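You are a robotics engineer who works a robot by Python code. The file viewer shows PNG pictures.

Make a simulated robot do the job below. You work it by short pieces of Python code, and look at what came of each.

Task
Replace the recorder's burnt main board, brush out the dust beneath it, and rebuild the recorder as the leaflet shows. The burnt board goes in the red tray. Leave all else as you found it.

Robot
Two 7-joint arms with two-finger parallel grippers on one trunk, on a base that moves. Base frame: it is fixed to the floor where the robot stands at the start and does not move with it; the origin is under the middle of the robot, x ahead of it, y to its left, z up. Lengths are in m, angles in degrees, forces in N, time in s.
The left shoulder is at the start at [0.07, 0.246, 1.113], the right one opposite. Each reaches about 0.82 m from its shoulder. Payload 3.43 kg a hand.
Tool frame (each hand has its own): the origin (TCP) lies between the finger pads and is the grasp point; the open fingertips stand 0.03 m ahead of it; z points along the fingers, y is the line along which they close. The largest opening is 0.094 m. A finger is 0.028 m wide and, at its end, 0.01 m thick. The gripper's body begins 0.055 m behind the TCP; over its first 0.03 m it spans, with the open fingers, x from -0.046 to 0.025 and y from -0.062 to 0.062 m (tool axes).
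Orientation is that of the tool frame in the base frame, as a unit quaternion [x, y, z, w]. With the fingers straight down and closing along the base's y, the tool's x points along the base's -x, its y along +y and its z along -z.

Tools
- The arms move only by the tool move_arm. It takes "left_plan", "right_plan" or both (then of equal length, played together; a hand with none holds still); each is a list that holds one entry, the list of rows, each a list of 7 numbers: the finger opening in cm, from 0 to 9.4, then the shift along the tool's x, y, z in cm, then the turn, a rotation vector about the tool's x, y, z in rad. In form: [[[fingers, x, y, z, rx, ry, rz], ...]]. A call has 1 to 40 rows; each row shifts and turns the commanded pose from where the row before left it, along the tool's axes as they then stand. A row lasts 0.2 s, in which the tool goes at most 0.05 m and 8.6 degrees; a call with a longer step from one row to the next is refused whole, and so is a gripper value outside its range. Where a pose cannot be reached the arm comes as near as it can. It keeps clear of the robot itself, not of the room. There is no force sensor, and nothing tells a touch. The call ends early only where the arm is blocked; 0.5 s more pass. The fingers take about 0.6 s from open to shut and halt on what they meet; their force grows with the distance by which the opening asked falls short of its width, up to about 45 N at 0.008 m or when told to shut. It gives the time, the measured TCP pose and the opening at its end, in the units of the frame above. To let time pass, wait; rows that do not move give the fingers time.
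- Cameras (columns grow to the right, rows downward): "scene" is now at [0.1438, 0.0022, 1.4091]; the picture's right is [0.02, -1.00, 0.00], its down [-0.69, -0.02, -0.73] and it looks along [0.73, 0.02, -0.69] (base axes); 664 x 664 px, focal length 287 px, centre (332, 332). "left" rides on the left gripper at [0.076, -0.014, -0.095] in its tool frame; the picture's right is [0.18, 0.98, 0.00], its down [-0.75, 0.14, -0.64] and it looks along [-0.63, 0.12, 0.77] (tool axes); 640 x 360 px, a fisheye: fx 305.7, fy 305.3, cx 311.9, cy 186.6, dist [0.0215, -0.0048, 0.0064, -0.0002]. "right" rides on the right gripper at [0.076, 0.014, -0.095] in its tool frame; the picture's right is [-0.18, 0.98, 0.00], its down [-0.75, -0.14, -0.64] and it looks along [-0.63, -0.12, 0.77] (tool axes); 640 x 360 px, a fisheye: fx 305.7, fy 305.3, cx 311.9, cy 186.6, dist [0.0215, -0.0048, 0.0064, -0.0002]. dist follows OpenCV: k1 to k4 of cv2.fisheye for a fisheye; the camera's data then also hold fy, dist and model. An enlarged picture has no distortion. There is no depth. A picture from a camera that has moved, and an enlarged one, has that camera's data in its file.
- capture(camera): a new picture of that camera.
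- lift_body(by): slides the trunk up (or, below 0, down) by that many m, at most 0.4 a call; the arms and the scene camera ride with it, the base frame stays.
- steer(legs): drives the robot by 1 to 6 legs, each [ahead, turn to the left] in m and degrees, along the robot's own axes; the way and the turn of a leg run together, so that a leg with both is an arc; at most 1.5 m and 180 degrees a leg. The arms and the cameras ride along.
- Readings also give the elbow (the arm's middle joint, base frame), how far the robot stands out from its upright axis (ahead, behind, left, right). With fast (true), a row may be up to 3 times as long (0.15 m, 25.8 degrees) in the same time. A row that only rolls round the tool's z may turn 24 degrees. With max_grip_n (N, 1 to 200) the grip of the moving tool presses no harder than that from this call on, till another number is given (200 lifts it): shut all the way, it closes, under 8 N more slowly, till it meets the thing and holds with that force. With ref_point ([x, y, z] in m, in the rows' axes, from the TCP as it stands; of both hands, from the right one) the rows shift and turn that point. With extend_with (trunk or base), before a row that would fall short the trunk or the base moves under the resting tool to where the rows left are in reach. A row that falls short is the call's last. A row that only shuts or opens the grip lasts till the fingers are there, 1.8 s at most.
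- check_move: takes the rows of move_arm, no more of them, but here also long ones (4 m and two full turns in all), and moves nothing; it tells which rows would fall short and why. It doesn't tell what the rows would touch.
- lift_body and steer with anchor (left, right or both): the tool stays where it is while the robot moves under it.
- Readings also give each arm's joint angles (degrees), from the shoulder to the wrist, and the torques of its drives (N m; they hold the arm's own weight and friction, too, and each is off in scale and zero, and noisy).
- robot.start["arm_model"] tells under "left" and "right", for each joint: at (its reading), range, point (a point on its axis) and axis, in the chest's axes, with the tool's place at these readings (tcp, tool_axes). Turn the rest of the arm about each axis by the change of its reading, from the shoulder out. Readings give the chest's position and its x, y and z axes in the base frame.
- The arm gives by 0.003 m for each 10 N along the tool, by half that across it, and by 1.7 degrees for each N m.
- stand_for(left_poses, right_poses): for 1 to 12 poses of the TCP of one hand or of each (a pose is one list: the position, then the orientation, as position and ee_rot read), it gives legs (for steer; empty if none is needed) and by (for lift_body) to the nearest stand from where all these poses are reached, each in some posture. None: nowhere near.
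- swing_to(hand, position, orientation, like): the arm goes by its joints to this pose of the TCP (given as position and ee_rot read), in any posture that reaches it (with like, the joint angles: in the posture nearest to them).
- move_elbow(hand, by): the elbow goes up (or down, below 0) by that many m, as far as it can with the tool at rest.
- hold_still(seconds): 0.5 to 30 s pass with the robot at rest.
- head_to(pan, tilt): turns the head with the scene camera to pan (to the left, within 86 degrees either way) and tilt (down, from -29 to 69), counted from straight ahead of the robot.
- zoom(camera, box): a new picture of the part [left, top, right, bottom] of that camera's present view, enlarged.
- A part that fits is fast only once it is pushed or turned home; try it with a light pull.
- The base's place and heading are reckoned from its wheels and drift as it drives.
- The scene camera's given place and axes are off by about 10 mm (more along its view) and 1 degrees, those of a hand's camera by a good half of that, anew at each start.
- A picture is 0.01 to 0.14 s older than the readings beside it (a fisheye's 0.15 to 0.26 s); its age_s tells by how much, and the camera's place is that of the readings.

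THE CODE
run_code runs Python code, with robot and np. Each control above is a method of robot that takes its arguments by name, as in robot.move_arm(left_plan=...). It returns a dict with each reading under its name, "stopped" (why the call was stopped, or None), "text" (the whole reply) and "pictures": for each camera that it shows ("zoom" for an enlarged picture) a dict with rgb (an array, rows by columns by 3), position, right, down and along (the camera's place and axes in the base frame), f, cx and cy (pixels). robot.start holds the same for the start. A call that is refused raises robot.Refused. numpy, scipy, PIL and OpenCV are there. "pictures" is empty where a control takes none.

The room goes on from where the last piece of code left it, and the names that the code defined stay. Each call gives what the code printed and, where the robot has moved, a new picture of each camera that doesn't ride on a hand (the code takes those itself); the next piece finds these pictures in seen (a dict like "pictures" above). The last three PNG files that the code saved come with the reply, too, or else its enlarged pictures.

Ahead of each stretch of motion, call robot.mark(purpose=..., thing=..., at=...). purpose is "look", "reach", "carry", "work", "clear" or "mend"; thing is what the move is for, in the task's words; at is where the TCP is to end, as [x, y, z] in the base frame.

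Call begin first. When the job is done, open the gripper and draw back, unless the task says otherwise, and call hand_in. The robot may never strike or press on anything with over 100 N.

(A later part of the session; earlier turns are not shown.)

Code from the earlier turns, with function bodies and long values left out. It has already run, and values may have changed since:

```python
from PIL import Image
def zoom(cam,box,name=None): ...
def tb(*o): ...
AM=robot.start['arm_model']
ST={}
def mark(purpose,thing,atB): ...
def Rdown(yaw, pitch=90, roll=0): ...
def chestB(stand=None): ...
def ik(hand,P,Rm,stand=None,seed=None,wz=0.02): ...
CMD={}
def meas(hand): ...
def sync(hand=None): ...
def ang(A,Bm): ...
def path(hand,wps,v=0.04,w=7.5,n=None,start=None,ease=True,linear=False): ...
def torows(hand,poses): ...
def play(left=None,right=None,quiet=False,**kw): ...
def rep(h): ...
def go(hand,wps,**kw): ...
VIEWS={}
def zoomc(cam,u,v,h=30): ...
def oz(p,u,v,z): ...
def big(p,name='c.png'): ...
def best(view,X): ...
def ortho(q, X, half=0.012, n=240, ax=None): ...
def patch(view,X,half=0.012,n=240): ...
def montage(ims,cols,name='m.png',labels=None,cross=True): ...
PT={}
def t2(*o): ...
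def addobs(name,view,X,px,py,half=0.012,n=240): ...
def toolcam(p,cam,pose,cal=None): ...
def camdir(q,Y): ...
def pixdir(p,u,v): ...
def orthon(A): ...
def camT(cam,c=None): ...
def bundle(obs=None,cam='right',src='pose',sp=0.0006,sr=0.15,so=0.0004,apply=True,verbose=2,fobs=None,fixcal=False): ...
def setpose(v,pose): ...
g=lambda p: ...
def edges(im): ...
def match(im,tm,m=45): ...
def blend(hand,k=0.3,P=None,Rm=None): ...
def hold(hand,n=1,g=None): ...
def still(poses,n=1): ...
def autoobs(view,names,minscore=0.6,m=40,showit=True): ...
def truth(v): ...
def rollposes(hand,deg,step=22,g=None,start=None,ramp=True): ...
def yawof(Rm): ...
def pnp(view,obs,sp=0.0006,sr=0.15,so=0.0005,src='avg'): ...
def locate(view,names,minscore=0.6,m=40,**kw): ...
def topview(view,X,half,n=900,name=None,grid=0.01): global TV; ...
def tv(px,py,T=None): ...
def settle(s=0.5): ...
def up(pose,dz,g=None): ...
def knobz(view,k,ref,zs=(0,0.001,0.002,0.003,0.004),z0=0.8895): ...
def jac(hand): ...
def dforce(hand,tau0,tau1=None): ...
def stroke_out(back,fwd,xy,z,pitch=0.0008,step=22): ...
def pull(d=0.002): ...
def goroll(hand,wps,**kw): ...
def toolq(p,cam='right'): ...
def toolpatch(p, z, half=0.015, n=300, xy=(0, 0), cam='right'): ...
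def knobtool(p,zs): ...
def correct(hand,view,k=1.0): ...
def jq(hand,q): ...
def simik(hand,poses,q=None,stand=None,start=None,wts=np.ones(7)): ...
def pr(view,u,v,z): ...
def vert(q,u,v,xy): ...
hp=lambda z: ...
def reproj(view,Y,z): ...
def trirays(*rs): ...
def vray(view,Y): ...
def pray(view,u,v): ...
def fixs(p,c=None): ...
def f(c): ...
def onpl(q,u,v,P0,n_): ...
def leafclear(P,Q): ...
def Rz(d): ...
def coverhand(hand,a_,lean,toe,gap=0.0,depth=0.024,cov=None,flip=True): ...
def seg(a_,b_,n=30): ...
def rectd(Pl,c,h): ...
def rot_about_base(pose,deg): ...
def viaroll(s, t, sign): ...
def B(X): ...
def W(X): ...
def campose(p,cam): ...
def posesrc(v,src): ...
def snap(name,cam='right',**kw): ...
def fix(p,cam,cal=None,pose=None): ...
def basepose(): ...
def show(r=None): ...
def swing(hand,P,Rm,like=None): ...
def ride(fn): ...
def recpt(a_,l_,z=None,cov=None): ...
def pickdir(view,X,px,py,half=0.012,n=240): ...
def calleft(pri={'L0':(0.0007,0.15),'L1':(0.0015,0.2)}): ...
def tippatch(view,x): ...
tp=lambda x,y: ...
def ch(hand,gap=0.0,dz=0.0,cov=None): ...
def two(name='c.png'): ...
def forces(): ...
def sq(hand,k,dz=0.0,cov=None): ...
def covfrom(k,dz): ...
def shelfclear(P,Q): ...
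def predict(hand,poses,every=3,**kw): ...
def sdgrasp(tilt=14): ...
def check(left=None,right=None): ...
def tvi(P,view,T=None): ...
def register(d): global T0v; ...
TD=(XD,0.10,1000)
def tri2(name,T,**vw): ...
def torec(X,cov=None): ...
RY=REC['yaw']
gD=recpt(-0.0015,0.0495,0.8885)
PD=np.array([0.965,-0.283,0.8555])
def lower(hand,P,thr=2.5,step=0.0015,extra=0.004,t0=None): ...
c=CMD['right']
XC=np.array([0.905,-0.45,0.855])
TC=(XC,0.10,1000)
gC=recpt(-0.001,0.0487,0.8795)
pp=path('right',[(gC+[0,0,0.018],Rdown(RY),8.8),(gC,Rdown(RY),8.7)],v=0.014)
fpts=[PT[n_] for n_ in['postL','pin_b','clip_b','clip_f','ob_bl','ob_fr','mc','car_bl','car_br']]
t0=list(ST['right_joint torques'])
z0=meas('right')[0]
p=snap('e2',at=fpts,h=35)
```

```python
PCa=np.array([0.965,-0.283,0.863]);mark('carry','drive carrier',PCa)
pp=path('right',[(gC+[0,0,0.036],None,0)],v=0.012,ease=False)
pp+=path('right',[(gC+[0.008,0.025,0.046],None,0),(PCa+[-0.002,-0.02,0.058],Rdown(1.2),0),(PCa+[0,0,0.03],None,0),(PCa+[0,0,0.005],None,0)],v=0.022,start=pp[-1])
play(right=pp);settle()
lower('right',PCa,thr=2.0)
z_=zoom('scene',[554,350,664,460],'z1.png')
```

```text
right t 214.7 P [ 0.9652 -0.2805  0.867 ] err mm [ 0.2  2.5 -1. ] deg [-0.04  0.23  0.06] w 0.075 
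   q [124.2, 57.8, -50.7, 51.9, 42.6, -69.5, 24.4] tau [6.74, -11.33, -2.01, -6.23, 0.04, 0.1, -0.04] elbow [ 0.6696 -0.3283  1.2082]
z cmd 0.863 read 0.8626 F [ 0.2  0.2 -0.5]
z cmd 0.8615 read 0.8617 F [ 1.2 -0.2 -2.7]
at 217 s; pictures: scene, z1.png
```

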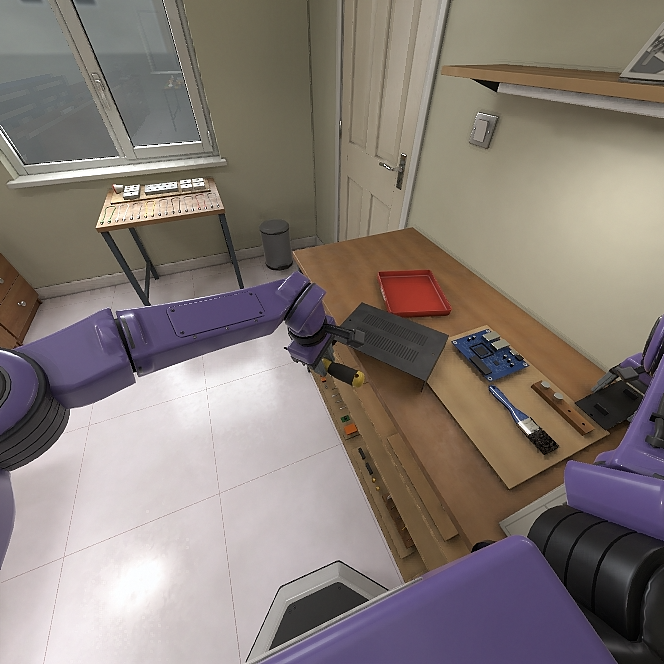

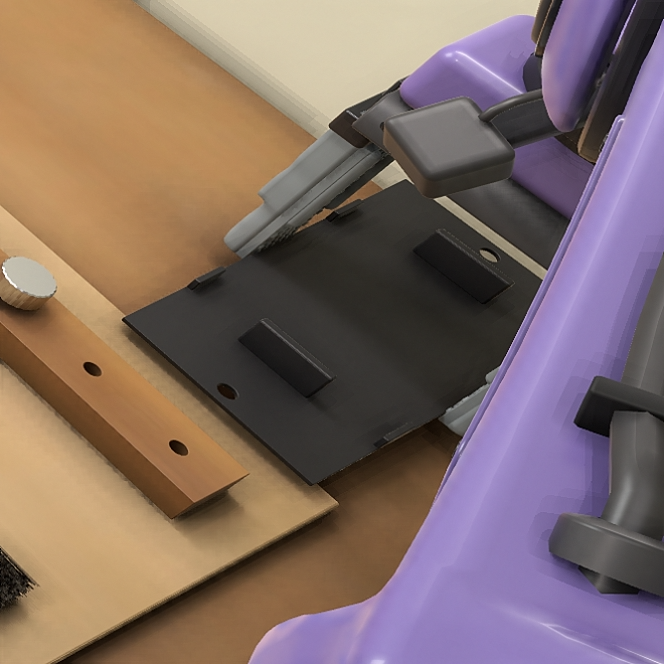

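```python
c=CMD['right'];CARP=dict(P=c[0].copy(),R=c[1].copy());mark('clear','drive carrier',c[0]+[0,0,0.04])
play(right=[up(c,0.0005,8.7),up(c,0.0005,8.9),up(c,0.015,9.0),up(c,0.04,9.0)],quiet=True)
gH=recpt(-0.019,0.055,0.87);mark('reach','heat sink',gH)
pp=path('right',[([0.935,-0.34,0.945],None,8.5),([0.89,-0.41,0.965],Rdown(RY),8.0)],v=0.03)
play(right=pp);settle()
pa=snap('f0');locate('f0',['h1','h2','mc'],sp=0.001,sr=0.2);truth('f0')
pp=path('right',[(recpt(-0.019,0.055,0.92),Rdown(RY),7.0)],v=0.025)
play(right=pp);settle()
pb=snap('f1');locate('f1',['h1','h2','mc'],sp=0.001,sr=0.2);truth('f1')
Image.fromarray(np.vstack([pa['rgb'],pb['rgb']])).resize((1280,1440),Image.LANCZOS).save('c.png')
XB=np.array([0.905,-0.46,0.834]);TB=(XB,0.10,1000);topview('f0',XB,0.10,1000,'m.png',0.02);topview('f1',XB,0.10,1000,'m2.png',0.02);
```

```text
right t 220.4 P [ 0.8903 -0.4095  0.9651] err mm [0.3 0.5 0.1] deg [-0.2  -0.15 -0.16] w 0.0802 
   q [152.9, 37.7, -83.9, 90.5, 46.6, -62.3, -2.1] tau [3.34, -15.28, -3.13, -5.55, 0.07, 0.03, 0.01] elbow [ 0.6128 -0.3475  1.3351]
['h1 -5 3 0.95', 'h2 -4 3 0.96', 'mc -6 5 0.72']
f0 pnp [ 0.24 -0.7   0.6 ] [-0.02 -0.03  0.02] res [0.2 0.2 0.4]
f0 true-cmd [0.3 0.7 0.8] [ 0.13 -0.1   0.12] true-read [-0.1 -0.1  0.7] true-cam [ 0.6 -1.3  0.5]
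right t 222.3 P [ 0.887  -0.4449  0.9189] err mm [ 0.2  0.1 -1.1] deg [-0.25  0.07 -0.05] w 0.0709 
   q [154.6, 44.2, -85.7, 91.2, 46.0, -55.8, -9.4] tau [1.46, -14.97, -2.83, -4.98, -0.02, 0.11, -0.04] elbow [ 0.6334 -0.3679  1.3174]
['h1 10 -4 0.96', 'h2 10 -5 0.84', 'mc 8 -3 0.71']
f1 pnp [-0.32  0.51  0.42] [0.03 0.04 0.05] res [0.5 0.4 0.1]
f1 true-cmd [-0.3  0.4 -0. ] [0.19 0.02 0.11] true-read [-0.4  0.5  1.1] true-cam [-0.3  0.5 -0.2]
at 223 s; pictures: scene, c.png, m.png, m2.png
```

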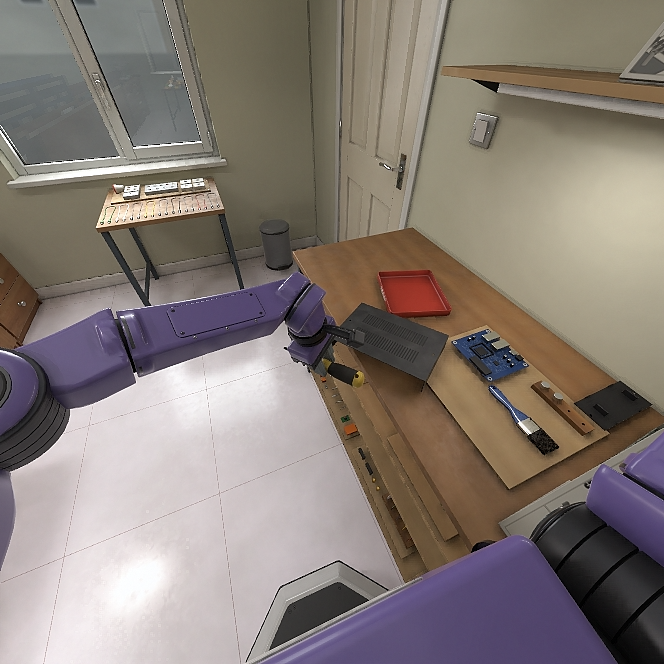

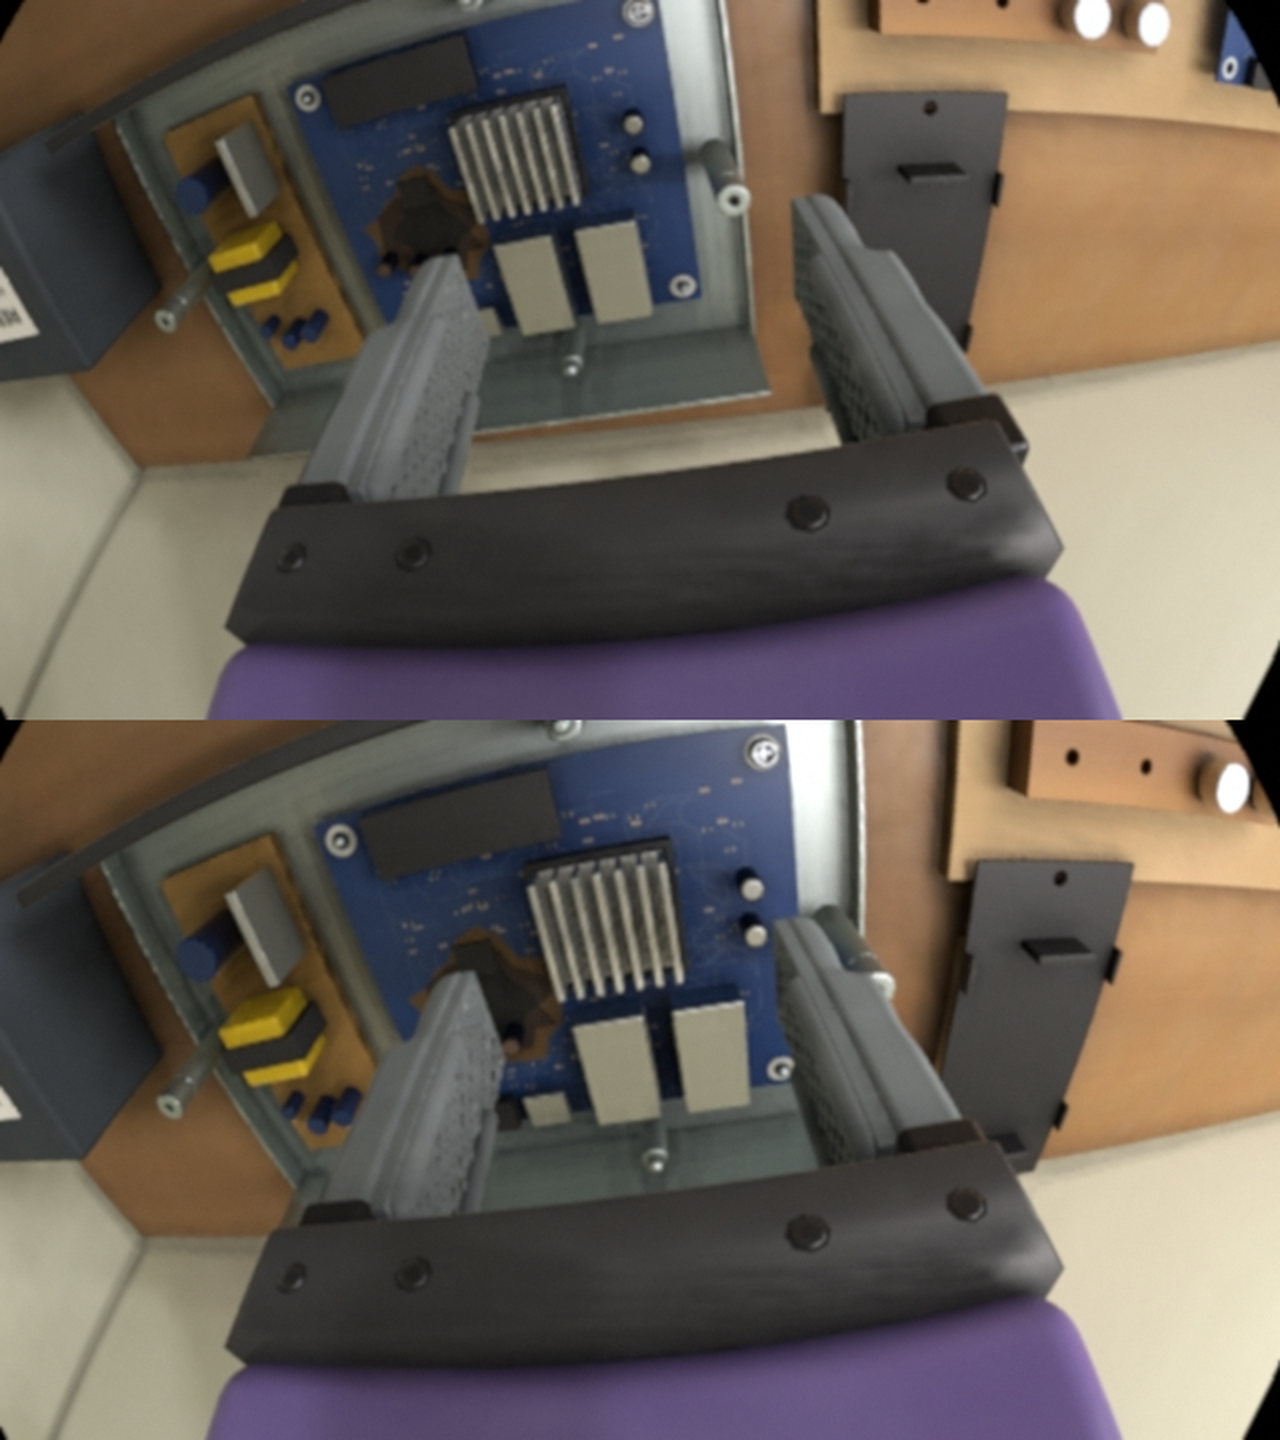

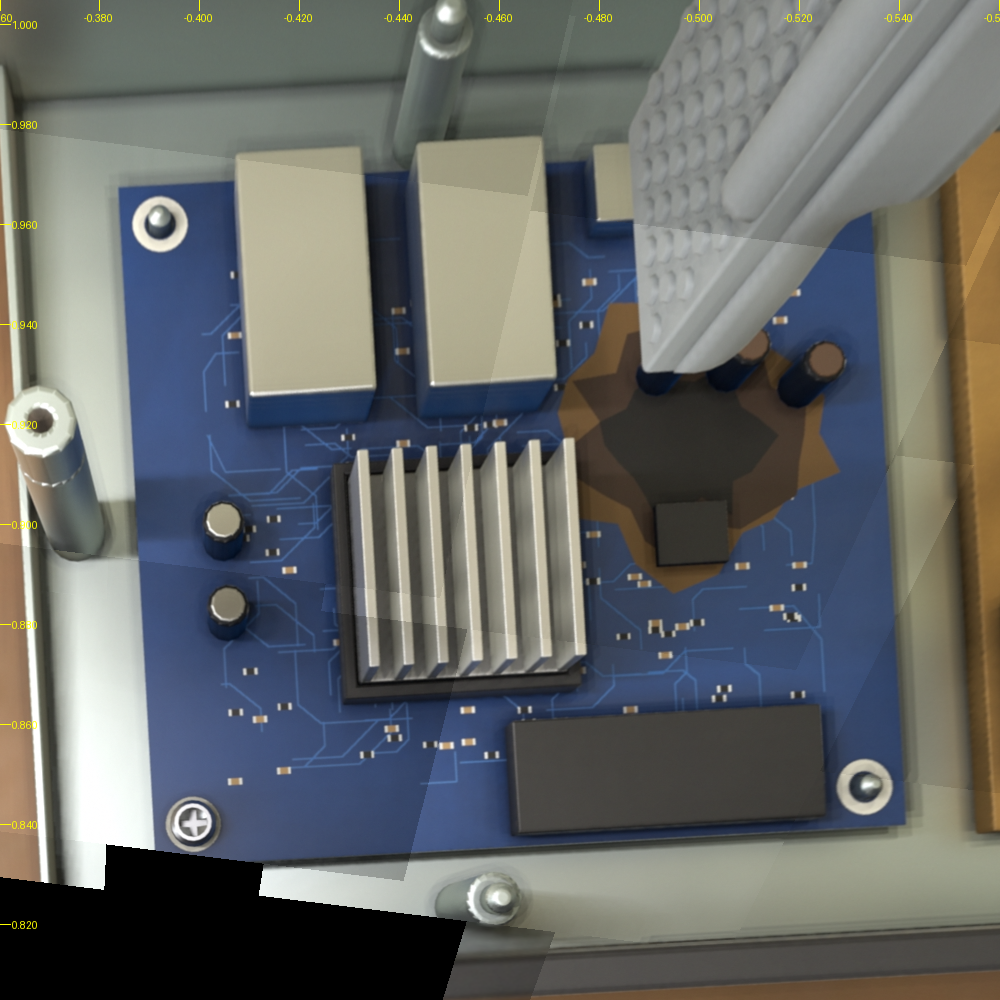

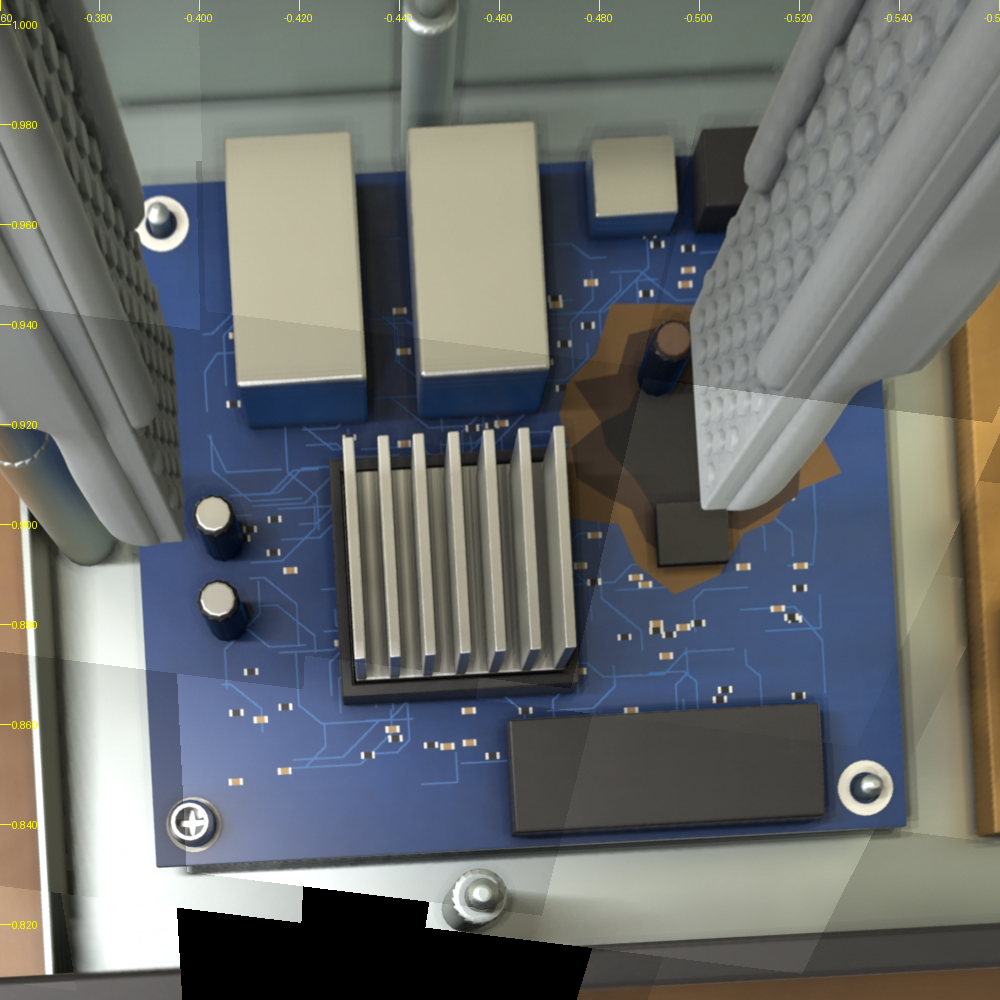

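```python
tri2('hs_bl',TB,f0=(357,450),f1=(343,437));tri2('hs_br',TB,f0=(575,438),f1=(564,426));tri2('hs_fl',TB,f0=(369,668),f1=(355,657));tri2('hs_fr',TB,f0=(587,655),f1=(576,645))
tri2('fr_bl',TB,f0=(333,464),f1=(331,461));tri2('fr_fl',TB,f0=(347,696),f1=(344,693))
tri2('t1_bl',TB,f0=(236,155),f1=(225,139));tri2('t1_fl',TB,f0=(249,391),f1=(238,383));tri2('t1_fr',TB,f0=(375,386),f1=(365,377));tri2('t2_fl',TB,f0=(430,384),f1=(420,374));tri2('t2_fr',TB,f0=(556,377),f1=(548,367));tri2('t2_br',TB,f0=(542,136),f1=(535,122))
tri2('pin_f',TB,f0=(499,897),f1=(481,893));tri2('scrF',TB,f0=(195,823),f1=(192,822))
tri2('cap1',TB,f0=(224,521),f1=(213,514));tri2('slot_fl',TB,f0=(520,834),f1=(515,833));tri2('slot_fr',TB,f0=(826,818),f1=(824,816));tri2('slot_br',TB,f0=(821,705),f1=(819,703))
ZBD=0.834
for n_,p in dict(ob_bl=(160,224),ob_fr=(865,787),ob_fl=(193,824),b_bl=(119,187),b_fr=(905,825),b_fl=(156,867)).items(): PT[n_]=tv(*p,TB);print(n_,torec(PT[n_]))
X,e=trirays(pray('f0',167/2,321/2),pray('f1',172/2,(1105-720)/2),pray('e1',97/2,420/2),pray('d0',187/2,323/2));print('postR',torec(X),e)
a_=zoomc('right',302,102,50);b_=zoomc('right',381,18,18);Image.fromarray(np.hstack([a_['rgb'],b_['rgb']])).save('z1.png')
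```

```text
hs_bl [ 0.9076 -0.4294  0.8509] [0.12, 0.12] rec [0.0028 0.0693 0.8509]
hs_br [ 0.9096 -0.4697  0.8512] [0.03, 0.03] rec [0.0023 0.0291 0.8512]
hs_fl [ 0.8671 -0.4316  0.8519] [0.3, 0.3] rec [-0.0378  0.0696  0.8519]
hs_fr [ 0.869  -0.4713  0.8532] [0.12, 0.12] rec [-0.0383  0.0298  0.8532]
fr_bl [ 0.9109 -0.4264  0.8371] [0.11, 0.11] rec [0.0062 0.0721 0.8371]
fr_fl [ 0.8649 -0.429   0.8384] [0.14, 0.14] rec [-0.0399  0.0723  0.8384]
t1_bl [ 0.9652 -0.4072  0.8469] [0.28, 0.28] rec [0.0616 0.0881 0.8469]
t1_fl [ 0.9212 -0.4095  0.8452] [0.03, 0.03] rec [0.0176 0.0884 0.8452]
t1_fr [ 0.9218 -0.4334  0.846 ] [0.0, 0.0] rec [0.0167 0.0645 0.846 ]
t2_fl [ 0.9217 -0.4436  0.8471] [0.02, 0.02] rec [0.016  0.0543 0.8471]
t2_fr [ 0.9231 -0.4675  0.8469] [0.02, 0.02] rec [0.0159 0.0304 0.8469]
t2_br [ 0.969  -0.465   0.8465] [0.12, 0.12] rec [0.0619 0.0301 0.8465]
pin_f [ 0.8243 -0.4539  0.8581] [0.03, 0.03] rec [-0.0819  0.0499  0.8581]
scrF [ 0.84   -0.3991  0.8371] [0.03, 0.03] rec [-0.0629  0.1036  0.8371]
cap1 [ 0.8965 -0.4048  0.8452] [0.04, 0.04] rec [-0.0068  0.0946  0.8452]
slot_fl [ 0.8373 -0.4621  0.8413] [0.07, 0.07] rec [-0.0694  0.0409  0.8413]
slot_fr [ 0.8405 -0.5216  0.8411] [0.03, 0.03] rec [-0.0698 -0.0186  0.8411]
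slot_br [ 0.8626 -0.5213  0.8397] [0.02, 0.02] rec [-0.0476 -0.0196  0.8397]
ob_bl [0.0574 0.1035 0.834 ]
ob_fr [-0.0634 -0.0306  0.834 ]
ob_fl [-0.0628  0.104   0.834 ]
b_bl [0.0653 0.1112 0.834 ]
b_fr [-0.0715 -0.0381  0.834 ]
b_fl [-0.0709  0.1119  0.834 ]
postR [ 0.0007 -0.1288  0.8711] [0.39, 0.12, 0.67, 0.25]
at 223 s; pictures: z1.png
```

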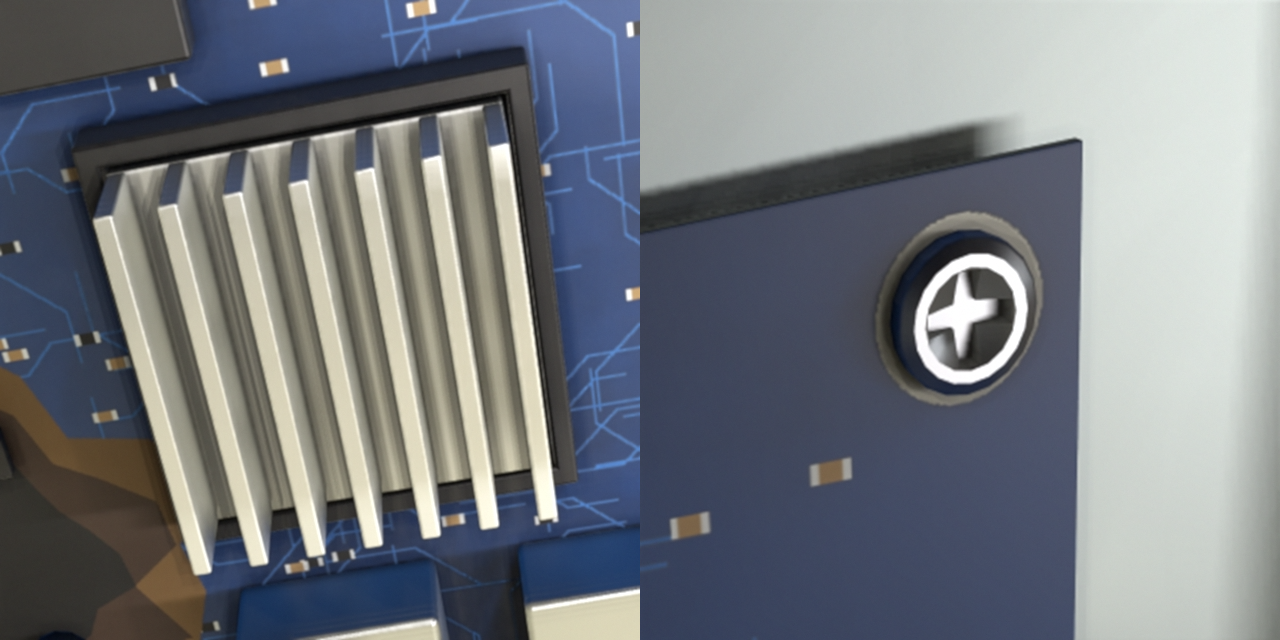

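```python
correct('right','f1',0.7);RY=3.2
gH=recpt(-0.0177,0.0495,0.8712)
pp=path('right',[(gH+[0,0,0.018],Rdown(RY),5.4),(gH,Rdown(RY),5.0)],v=0.014)
play(right=still(pp));t0=list(ST['right_joint torques'])
play(right=[(gH,Rdown(RY),0.0)]*2,max_grip_n=25);settle();print(dforce('right',t0))
fpts=[PT[n_] for n_ in['postL','hs_fl','hs_fr','hs_bl','hs_br','ob_bl','ob_fr','ob_fl','mc','slot_fl']]
snap('f2',at=fpts,h=35);t0=list(ST['right_joint torques']);z0=meas('right')[0]
mark('work','heat sink',gH+[0,0,0.05])
play(right=[up(CMD['right'],0.002),up(CMD['right'],0.004),up(CMD['right'],0.004)]);settle();print(dforce('right',t0),(meas('right')[0]-z0)*1000)
p=snap('f3',at=fpts,h=35)
Image.fromarray(np.vstack([VIEWS['f2']['full']['rgb'],p['rgb']])).resize((1280,1440),Image.LANCZOS).save('c.png')
```

```text
right t 224.3 P [ 0.8885 -0.4508  0.8696] err mm [ 0.1 -0.4 -1.6] deg [ 0.04 -0.23 -0.28] w 0.0511 
   q [153.3, 50.8, -82.7, 89.1, 44.9, -49.6, -12.0] tau [1.58, -15.84, -2.85, -4.91, 0.06, 0.12, -0.04] elbow [ 0.6534 -0.3777  1.2913]
right t 225.2 P [ 0.8887 -0.4507  0.8695] err mm [ 0.3 -0.3 -1.7] deg [-0.07 -0.25 -0.15] w 0.0452 
   q [153.3, 50.9, -82.8, 89.0, 45.0, -49.6, -11.9] tau [1.71, -14.69, -3.5, -4.45, -0.22, -0.02, -0.04] elbow [ 0.656  -0.3744  1.2892]
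[-1.2782 -1.7566  1.885 ]
right t 226.8 P [ 0.8878 -0.4498  0.8754] err mm [-0.6  0.7  0.2] deg [ 0.2   0.15 -0.03] w 0.0389 
   q [153.1, 50.2, -82.9, 89.0, 44.9, -50.5, -11.1] tau [2.14, -15.53, -2.94, -5.04, 0.03, 0.04, -0.03] elbow [ 0.6512 -0.3719  1.2914]
[ 0.9564  1.5575 -1.3905] [-1.0293  1.0585  5.8   ]
at 227 s; pictures: scene, c.png
```

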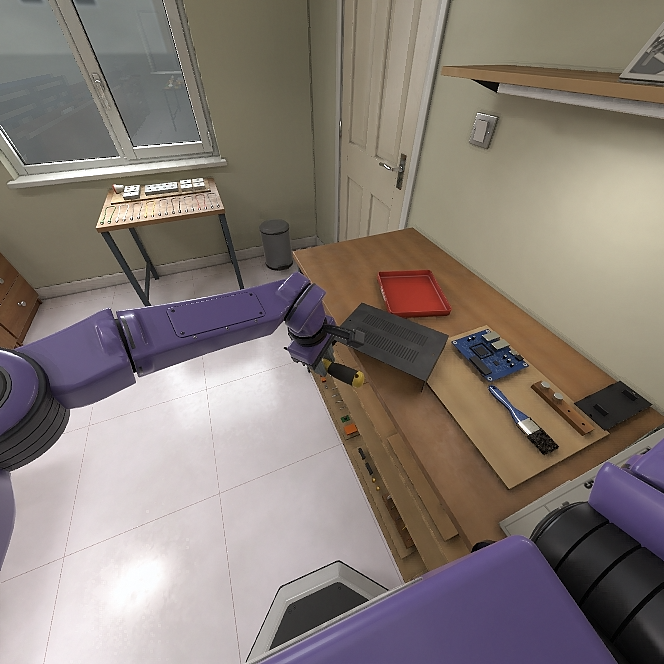

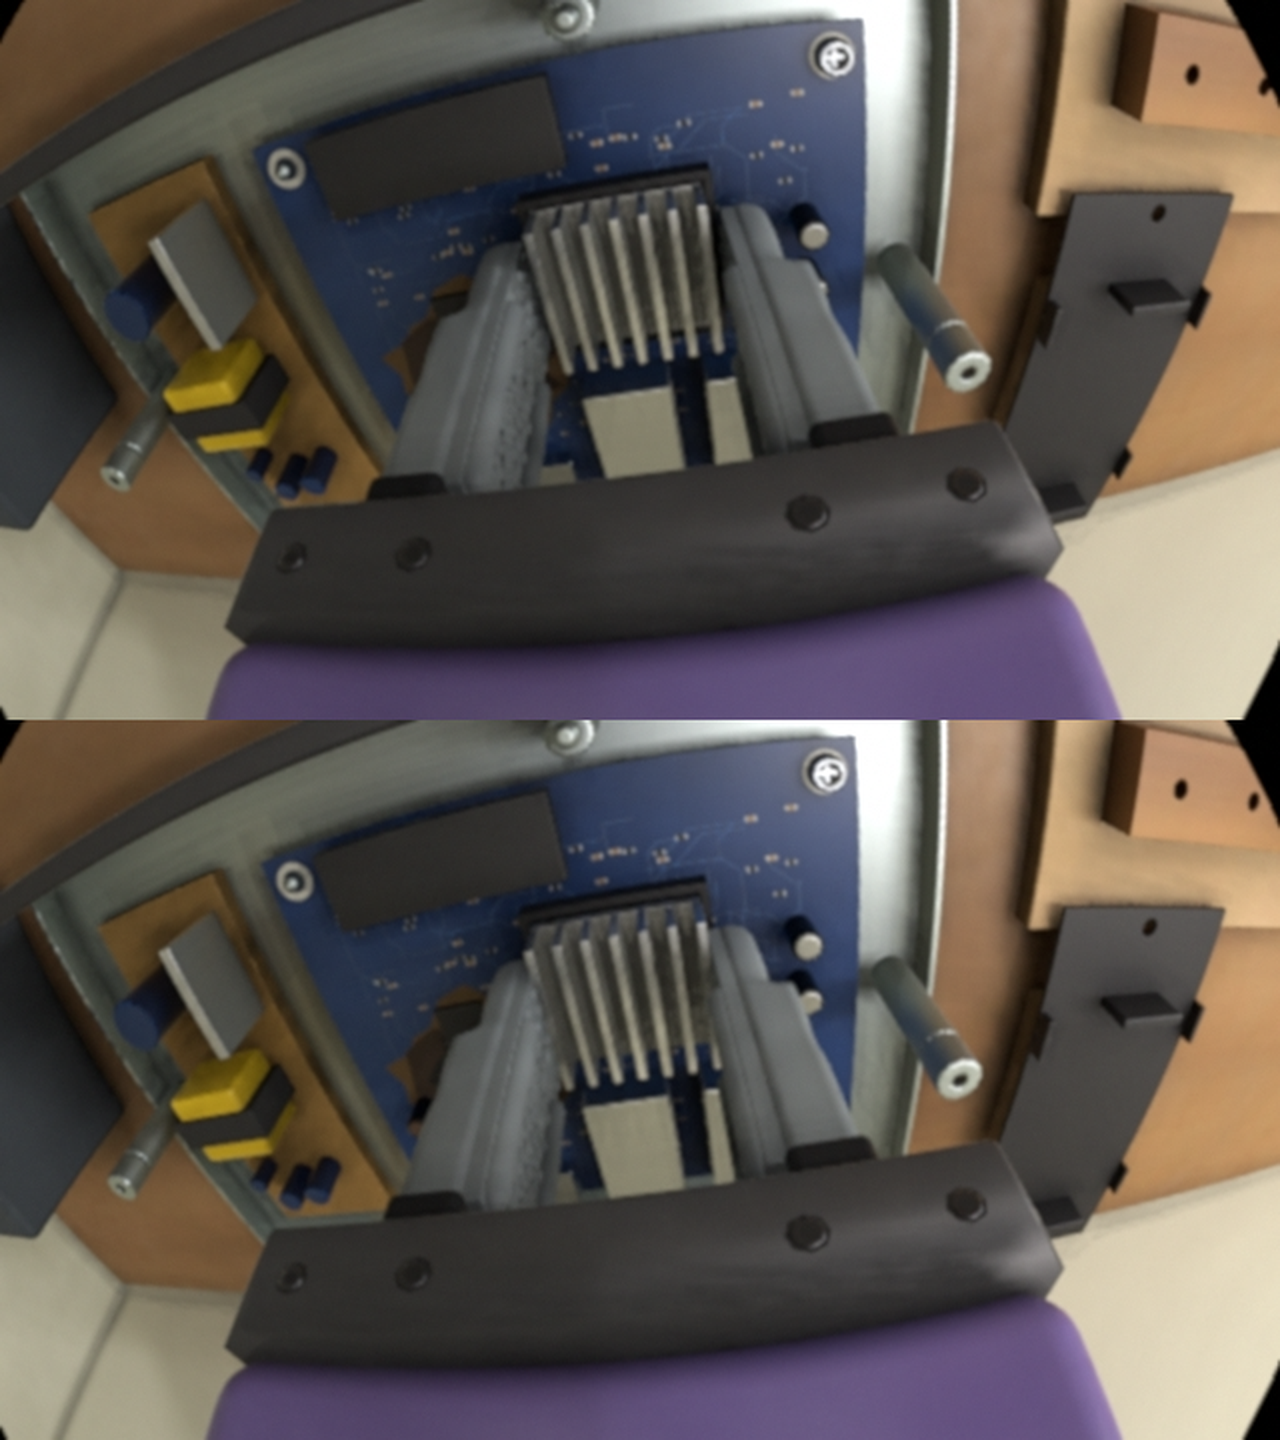

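```python
PH=np.array([0.964,-0.282,0.8725]);mark('carry','heat sink',PH)
pp=path('right',[(gH+[0,0,0.02],None,0),(gH+[0.005,0.012,0.05],None,0),(PH+[-0.01,-0.03,0.055],Rdown(1.2),0),(PH+[0,0,0.03],None,0),(PH+[0,0,0.008],None,0)],v=0.024)
play(right=pp);settle()
p=snap('f4',at=[PH-[0,0,0.015]],h=50);big(p)
montage([toolpatch(VIEWS['f4']['tiles'][0],z,0.03,600) for z in(0.019,0.021)]+[toolpatch(best('f2',PT['hs_fl']),0.019,0.03,600)],3,'m.png')
lower('right',PH,thr=2.0)
```

```text
right t 230.4 P [ 0.9651 -0.2829  0.88  ] err mm [ 1.1 -0.9 -0.5] deg [-0.24  0.08 -0.06] w 0.0389 
   q [127.3, 56.4, -53.2, 54.0, 42.2, -69.2, 24.0] tau [6.78, -12.42, -2.1, -6.24, 0.05, 0.03, 0.05] elbow [ 0.6641 -0.3259  1.2214]
z cmd 0.8725 read 0.8709 F [ 0.2 -0.3 -0.9]
z cmd 0.871 read 0.8702 F [ 0.  -0.2 -1.2]
z cmd 0.8695 read 0.8697 F [-0.1 -0.1 -2.1]
at 233 s; pictures: scene, c.png, m.png
```

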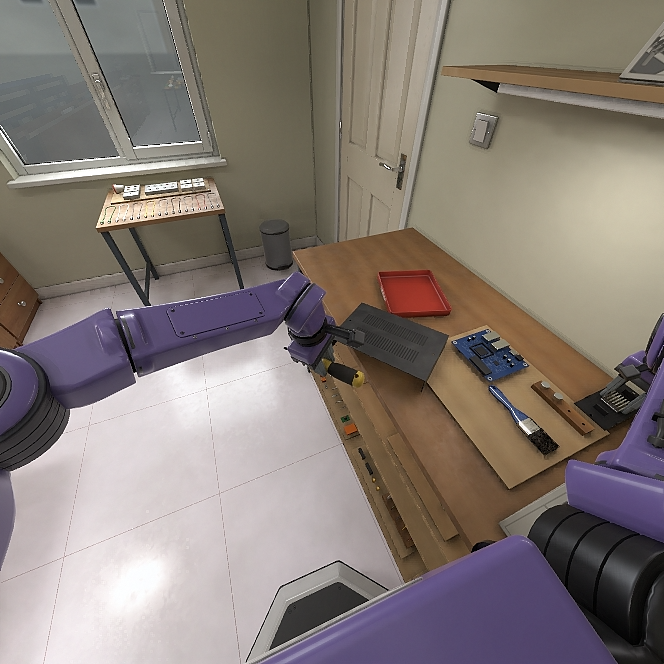

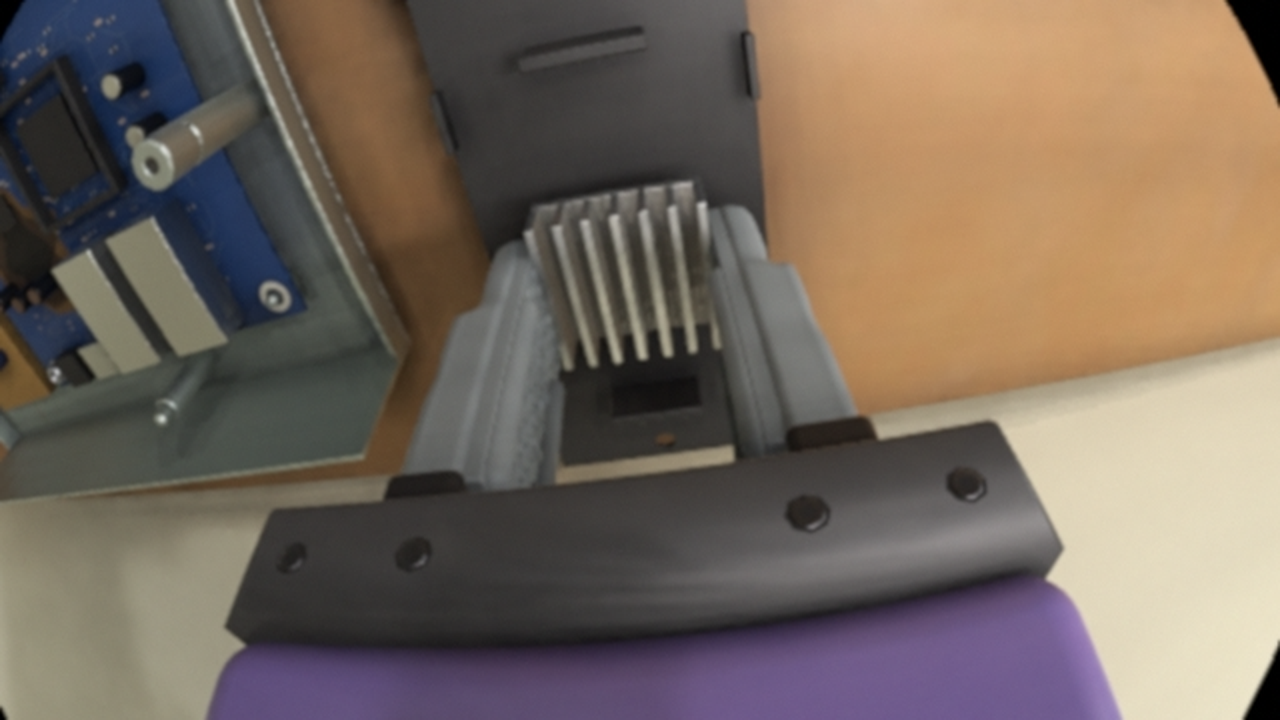

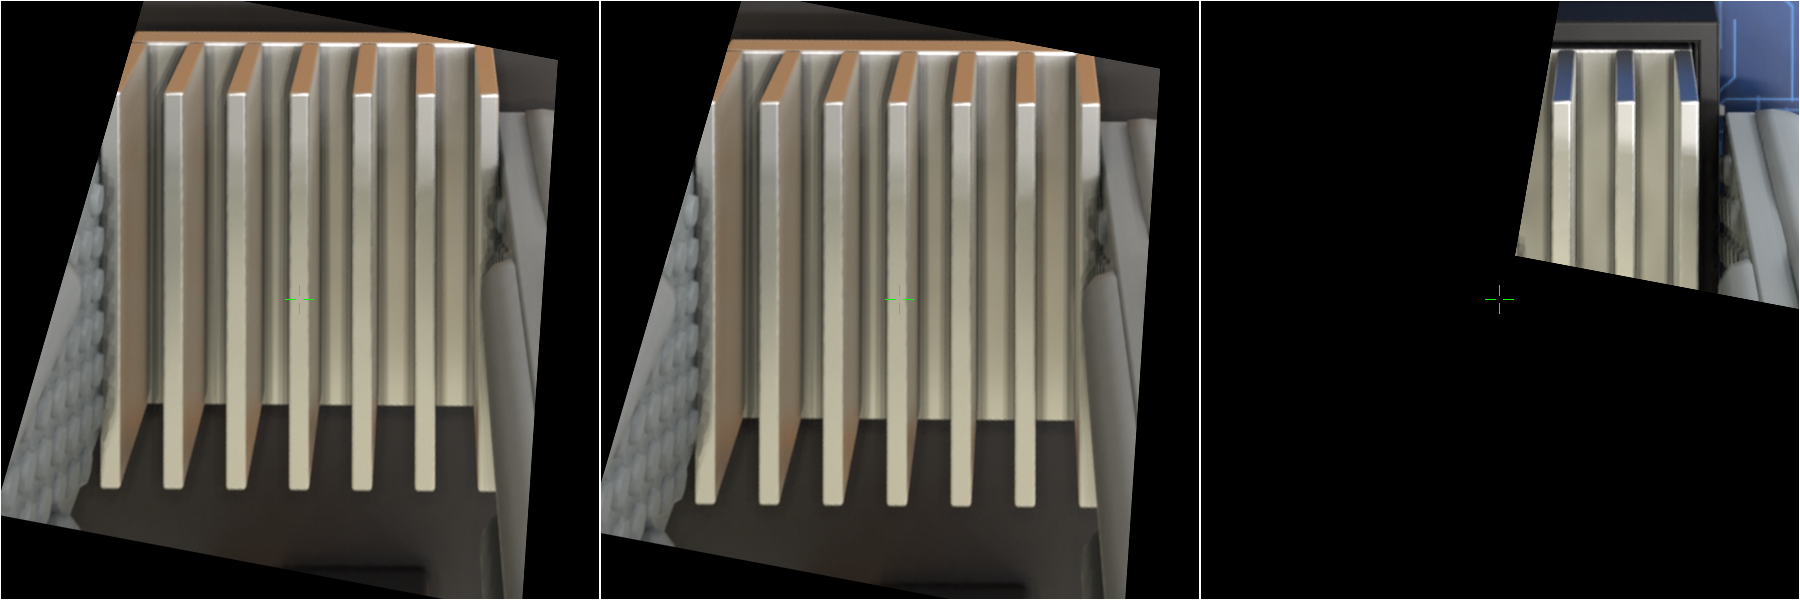

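```python
c=CMD['right'];HSP=dict(P=c[0].copy(),R=c[1].copy());mark('clear','heat sink',c[0]+[0,0,0.04])
play(right=[up(c,0.001,5.2),up(c,0.001,5.4),up(c,0.015,5.4),up(c,0.04,5.4)],quiet=True)
SDL=dict(zax=0.0255,end=0.0935,tip=-0.113)
def handover(axy,psi,ztip=0.90):
    z=np.array([np.cos(np.radians(psi)),np.sin(np.radians(psi)),0]);x=np.array([0,0,1.]);Rl=np.array([x,np.cross(z,x),z]).T
    Pl=np.array([axy[0],axy[1],ztip-SDL['tip']])-z*SDL['zax'];return (Pl,Rl,0.0),np.array([axy[0],axy[1],Pl[2]+SDL['end']-0.035])
print(CMD['left'][0],CMD['left'][1])
for axy,psi in [((0.40,-0.12),35),((0.40,-0.12),-15),((0.42,-0.08),30)]:
    hl,Pr=handover(axy,psi);print('---',axy,psi,hl[0],Pr)
    pl_=path('left',[hl],w=8.3);predict('left',pl_,5)
    for yw in(psi+90,psi-90):
        pr_=path('right',[([0.86,-0.25,1.02],Rdown(yw*0.2),5.4),([0.62,-0.17,1.13],Rdown(yw*0.7),5.4),(Pr+[0,0,0.085],Rdown(yw),5.4),(Pr,Rdown(yw),5.0)],w=8.3);o=simik('right',pr_);print(yw,[np.round(o[i][0]) for i in(-3,-1)],o[-3][1][3],max(e for _,_,e in o))
```

```text
[ 0.3178 -0.0081  0.9729] [[ 0.608  -0.7612  0.2258]
 [-0.7919 -0.6019  0.1031]
 [ 0.0575 -0.2415 -0.9687]]
--- (0.4, -0.12) 35 [ 0.3791 -0.1346  1.013 ] [ 0.4    -0.12    1.0715]
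0 [106.  -1.  73.  76.  89.  71. -85.] elbow [-0.041 -0.147  1.218] wrist [ 0.268 -0.031  1.156] leaf 0.524 shelf 0.605 err 0.0
5 [ 97.  15.  79. 100.  75.  40. -33.] elbow [-0.118 -0.139  1.177] wrist [ 0.208 -0.086  1.121] leaf 0.517 shelf 0.673 err 0.0
10 [ 64.  19.  95. 115.   6.  42.  25.] elbow [-0.139 -0.168  1.027] wrist [ 0.196 -0.173  1.057] leaf 0.455 shelf 0.712 err 0.0
14 [ 33.   9. 105. 116. -37.  48.  43.] elbow [-0.096 -0.26   0.91 ] wrist [ 0.223 -0.244  1.013] leaf 0.386 shelf 0.709 err 0.0
125 [array([170., -23.,  -8., 121.,  50., -85., -32.]), array([170., -23.,  -6., 126.,  47., -69., -39.])] [ 0.3025 -0.3635  1.4069] 0.05000000000000001
-55 [array([170., -23.,  -8., 121.,  51., -86., 148.]), array([170., -23.,  -6., 126.,  47., -69., 141.])] [ 0.3026 -0.3636  1.4069] 0.05
--- (0.4, -0.12) -15 [ 0.3754 -0.1134  1.013 ] [ 0.4    -0.12    1.0715]
0 [105.  -1.  73.  74.  91.  73. -88.] elbow [-0.039 -0.147  1.215] wrist [ 0.268 -0.025  1.157] leaf 0.528 shelf 0.604 err 0.0001
5 [ 86.  12.  89.  84. 106.  57. -82.] elbow [-0.105 -0.137  1.128] wrist [ 0.208 -0.016  1.115] leaf 0.556 shelf 0.676 err 0.0
10 [ 57.  15. 106.  92. 122.  40. -85.] elbow [-0.122 -0.179  1.   ] wrist [ 0.19  -0.057  1.023] leaf 0.505 shelf 0.733 err 0.0
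11 [ 54.  14. 107.  93. 124.  38. -86.] elbow [-0.12  -0.187  0.986] wrist [ 0.192 -0.064  1.013] leaf 0.496 shelf 0.736 err 0.0
75 [array([170., -23.,  -8., 121.,  50., -86.,  18.]), array([170., -23.,  -6., 126.,  47., -69.,  11.])] [ 0.3025 -0.3635  1.4069] 0.05000000000000001
-105 [array([170., -23., -15., 122.,  64., -90., 172.]), array([170., -23., -10., 126.,  58., -73., 172.])] [ 0.3057 -0.3641  1.4084] 0.05
--- (0.42, -0.08) 30 [ 0.3979 -0.0927  1.013 ] [ 0.42   -0.08    1.0715]
0 [106.  -1.  73.  76.  89.  71. -85.] elbow [-0.04  -0.147  1.217] wrist [ 0.268 -0.029  1.156] leaf 0.525 shelf 0.605 err 0.0001
5 [ 94.  13.  81.  95.  80.  39. -39.] elbow [-0.112 -0.137  1.165] wrist [ 0.213 -0.067  1.118] leaf 0.523 shelf 0.671 err 0.0
10 [ 59.  15. 101. 107.  12.  34.  20.] elbow [-0.122 -0.177  1.003] wrist [ 0.209 -0.142  1.047] leaf 0.454 shelf 0.704 err 0.0
13 [ 33.   5. 113. 107. -18.  34.  31.] elbow [-0.078 -0.26   0.909] wrist [ 0.233 -0.188  1.013] leaf 0.399 shelf 0.7 err 0.0
120 [array([170., -23., -14., 111.,  51., -85., -29.]), array([169., -23., -12., 117.,  48., -70., -36.])] [ 0.3054 -0.3641  1.4082] 0.05
-60 [array([170., -23., -15., 111.,  51., -85., 151.]), array([169., -23., -12., 117.,  48., -70., 144.])] [ 0.3055 -0.3641  1.4082] 0.05
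at 235 s; pictures: scene
```

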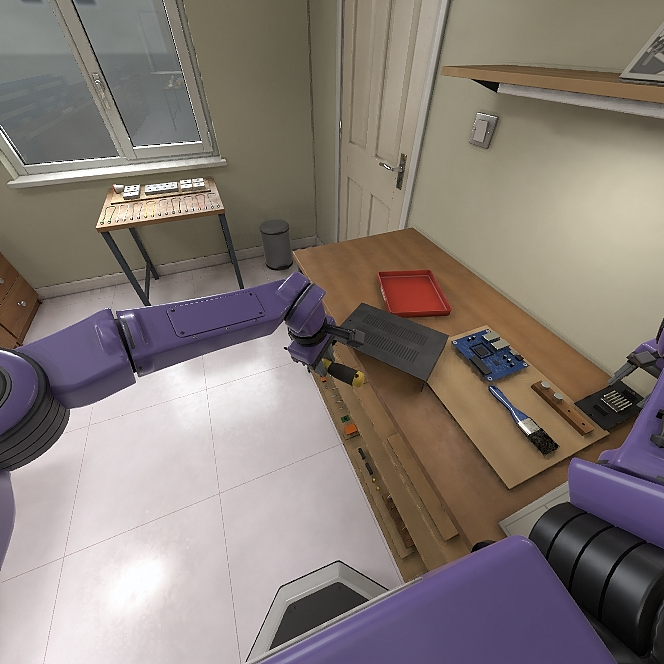

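```python
def unit(v): v=np.asarray(v,float);return v/np.linalg.norm(v)
def handover(G,d,zl,sg,depth=0.035):
    d=unit(d);zl=unit(np.asarray(zl)-d*(d@zl));Rl=np.array([-d,np.cross(zl,-d),zl]).T
    xr=sg*Rl[:,1];Rr=np.array([xr,np.cross(d,xr),d]).T;G=np.asarray(G,float)
    return (G-zl*SDL['zax'],Rl,0.0),(G-d*(SDL['end']-depth),Rr,5.0)
def margin(hand,o):
    rg=np.array(AM[hand]['range']);Q=np.array([x[0] for x in o]);return np.round(np.minimum(Q-rg[:,0],rg[:,1]-Q).min(0)),round(float(np.abs(Q[:,5]).min())),round(max(x[2] for x in o),4)
for G,d in [((0.44,-0.02,1.0),(-0.45,0.30,-0.84)),((0.44,-0.04,0.99),(-0.55,0.25,-0.8)),((0.46,-0.04,0.99),(-0.6,0.1,-0.8)),((0.47,-0.06,0.985),(-0.45,0.05,-0.89))]:
    for sg in(1,-1):
        hl,hr=handover(G,d,(0.85,0.15,-0.45),sg)
        if sg==1:
            pl_=path('left',[hl],w=8.3);o=simik('left',pl_);print('---',G,d,'left',len(pl_),np.round(o[-1][0]),margin('left',o))
        pre=(hr[0]-hr[1][:,2]*0.085,hr[1],5.4);s0=([0.88,-0.25,1.0],CMD['right'][1],5.4)
        pr_=path('right',[s0,pre,hr],w=8.3);o=simik('right',pr_);print('   right',sg,len(pr_),np.round(o[-4][0]),np.round(o[-1][0]),margin('right',o),np.round(o[-4][1][3],3))
```

```text
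--- (0.44, -0.02, 1.0) (-0.45, 0.3, -0.84) left 9 [ 85.   6.  87.  84.  81.  24. -30.] (array([65., 21., 60., 60., 73., 92., 86.]), 24, np.float64(0.0001))
   right 1 19 [170.  -2. -32. 114.  66. -77. -35.] [161.  -2. -24. 116.  71. -64. -46.] (array([  0.,  19.,  81.,  28.,  93.,  87., 126.]), 64, np.float64(0.0003)) [ 0.415 -0.367  1.429]
   right -1 18 [161. -14. -40. 113.  84. -91. 138.] [153. -16. -33. 116.  91. -80. 132.] (array([ 9.,  7., 81., 28., 73., 68., 32.]), 70, np.float64(0.0)) [ 0.364 -0.326  1.411]
--- (0.44, -0.04, 0.99) (-0.55, 0.25, -0.8) left 9 [ 90.   5.  83.  88.  69.  29. -13.] (array([64., 21., 64., 56., 74., 92., 86.]), 29, np.float64(0.0))
   right 1 19 [170.   7. -32. 112.  61. -79. -35.] [161.   8. -23. 116.  65. -65. -46.] (array([  0.,  29.,  81.,  28.,  99.,  85., 126.]), 65, np.float64(0.0002)) [ 0.464 -0.369  1.424]
   right -1 18 [159.  -7. -41. 111.  83. -95. 137.] [152. -10. -33. 116.  90. -84. 130.] (array([11., 13., 81., 28., 74., 64., 34.]), 70, np.float64(0.0)) [ 0.4   -0.316  1.41 ]
--- (0.46, -0.04, 0.99) (-0.6, 0.1, -0.8) left 9 [92. -1. 82. 82. 74. 33. -8.] (array([64., 21., 64., 62., 73., 92., 86.]), 33, np.float64(0.0001))
   right 1 19 [166.  24. -23.  97.  45. -87. -17.] [159.  23. -17. 105.  44. -72. -28.] (array([  2.,  41.,  81.,  39., 119.,  77., 144.]), 70, np.float64(0.0001)) [ 0.54  -0.358  1.394]
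   right -1 18 [ 151.    1.  -41.   96.   81. -106.  148.] [146.  -5. -35. 105.  86. -95. 139.] (array([19., 18., 81., 39., 78., 55., 24.]), 70, np.float64(0.0)) [ 0.439 -0.283  1.39 ]
--- (0.47, -0.06, 0.985) (-0.45, 0.05, -0.89) left 10 [84.  1. 85. 86. 61. 25.  6.] (array([65., 21., 62., 58., 73., 92., 86.]), 25, np.float64(0.0001))
   right 1 19 [168.  14. -24. 101.  43. -86. -16.] [161.  14. -19. 109.  42. -70. -26.] (array([  2.,  34.,  81.,  35., 121.,  78., 146.]), 70, np.float64(0.0001)) [ 0.494 -0.36   1.414]
   right -1 17 [ 152.   -9.  -43.  100.   78. -104.  147.] [146. -14. -38. 109.  83. -92. 139.] (array([18.,  9., 81., 35., 81., 59., 24.]), 70, np.float64(0.0001)) [ 0.389 -0.287  1.393]
at 235 s; pictures: none, as the robot has not moved
```

```python
HG,Hd=np.array([0.46,-0.04,0.99]),unit((-0.6,0.1,-0.8))
hl,hr=handover(HG,Hd,(0.85,0.15,-0.45),-1)
pre=(hr[0]-hr[1][:,2]*0.085,hr[1],5.4)
mark('reach','screwdriver held out by the left hand',hr[0])
pl_=path('left',[hl],w=5);pr_=path('right',[([0.88,-0.25,0.995],Rdown(-15),5.4),pre],w=8.3)
assert check(left=pl_,right=pr_)
play(left=pl_,right=pr_);settle()
pa=snap('s0',at=[HG,HG-Hd*0.09,HG+Hd*0.11,HG-Hd*0.05,HG+Hd*0.05],h=45);pb=snap('s0L','left',tiles=False)
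Image.fromarray(np.vstack([pa['rgb'],pb['rgb']])).resize((1280,1440),Image.LANCZOS).save('c.png')
z_=zoom('scene',[290,220,470,400],'z1.png')
```

```text
every row is in reach
left t 238.1 P [ 0.4386 -0.0442  1.0088] err mm [-1.   0.2  4.1] deg [ 0.08  0.31 -0.16] w 0.0256 
   q [92.1, -0.9, 83.0, 82.1, 73.2, 33.4, -7.4] tau [17.44, 0.18, 11.15, 1.34, -0.26, -0.67, 0.32] elbow [-0.0404 -0.1405  1.1547]
right t 238.1 P [ 0.5468 -0.0538  1.1028] err mm [ 1.2  0.4 -1.4] deg [-0.01 -0.12  0.37] w 0.054 
   q [151.0, 0.6, -40.3, 96.8, 82.0, -106.2, 149.6] tau [12.26, -5.05, -2.0, -6.22, 0.55, 0.02, -0.06] elbow [ 0.434  -0.2794  1.3903]
at 239 s; pictures: scene, c.png, z1.png
```

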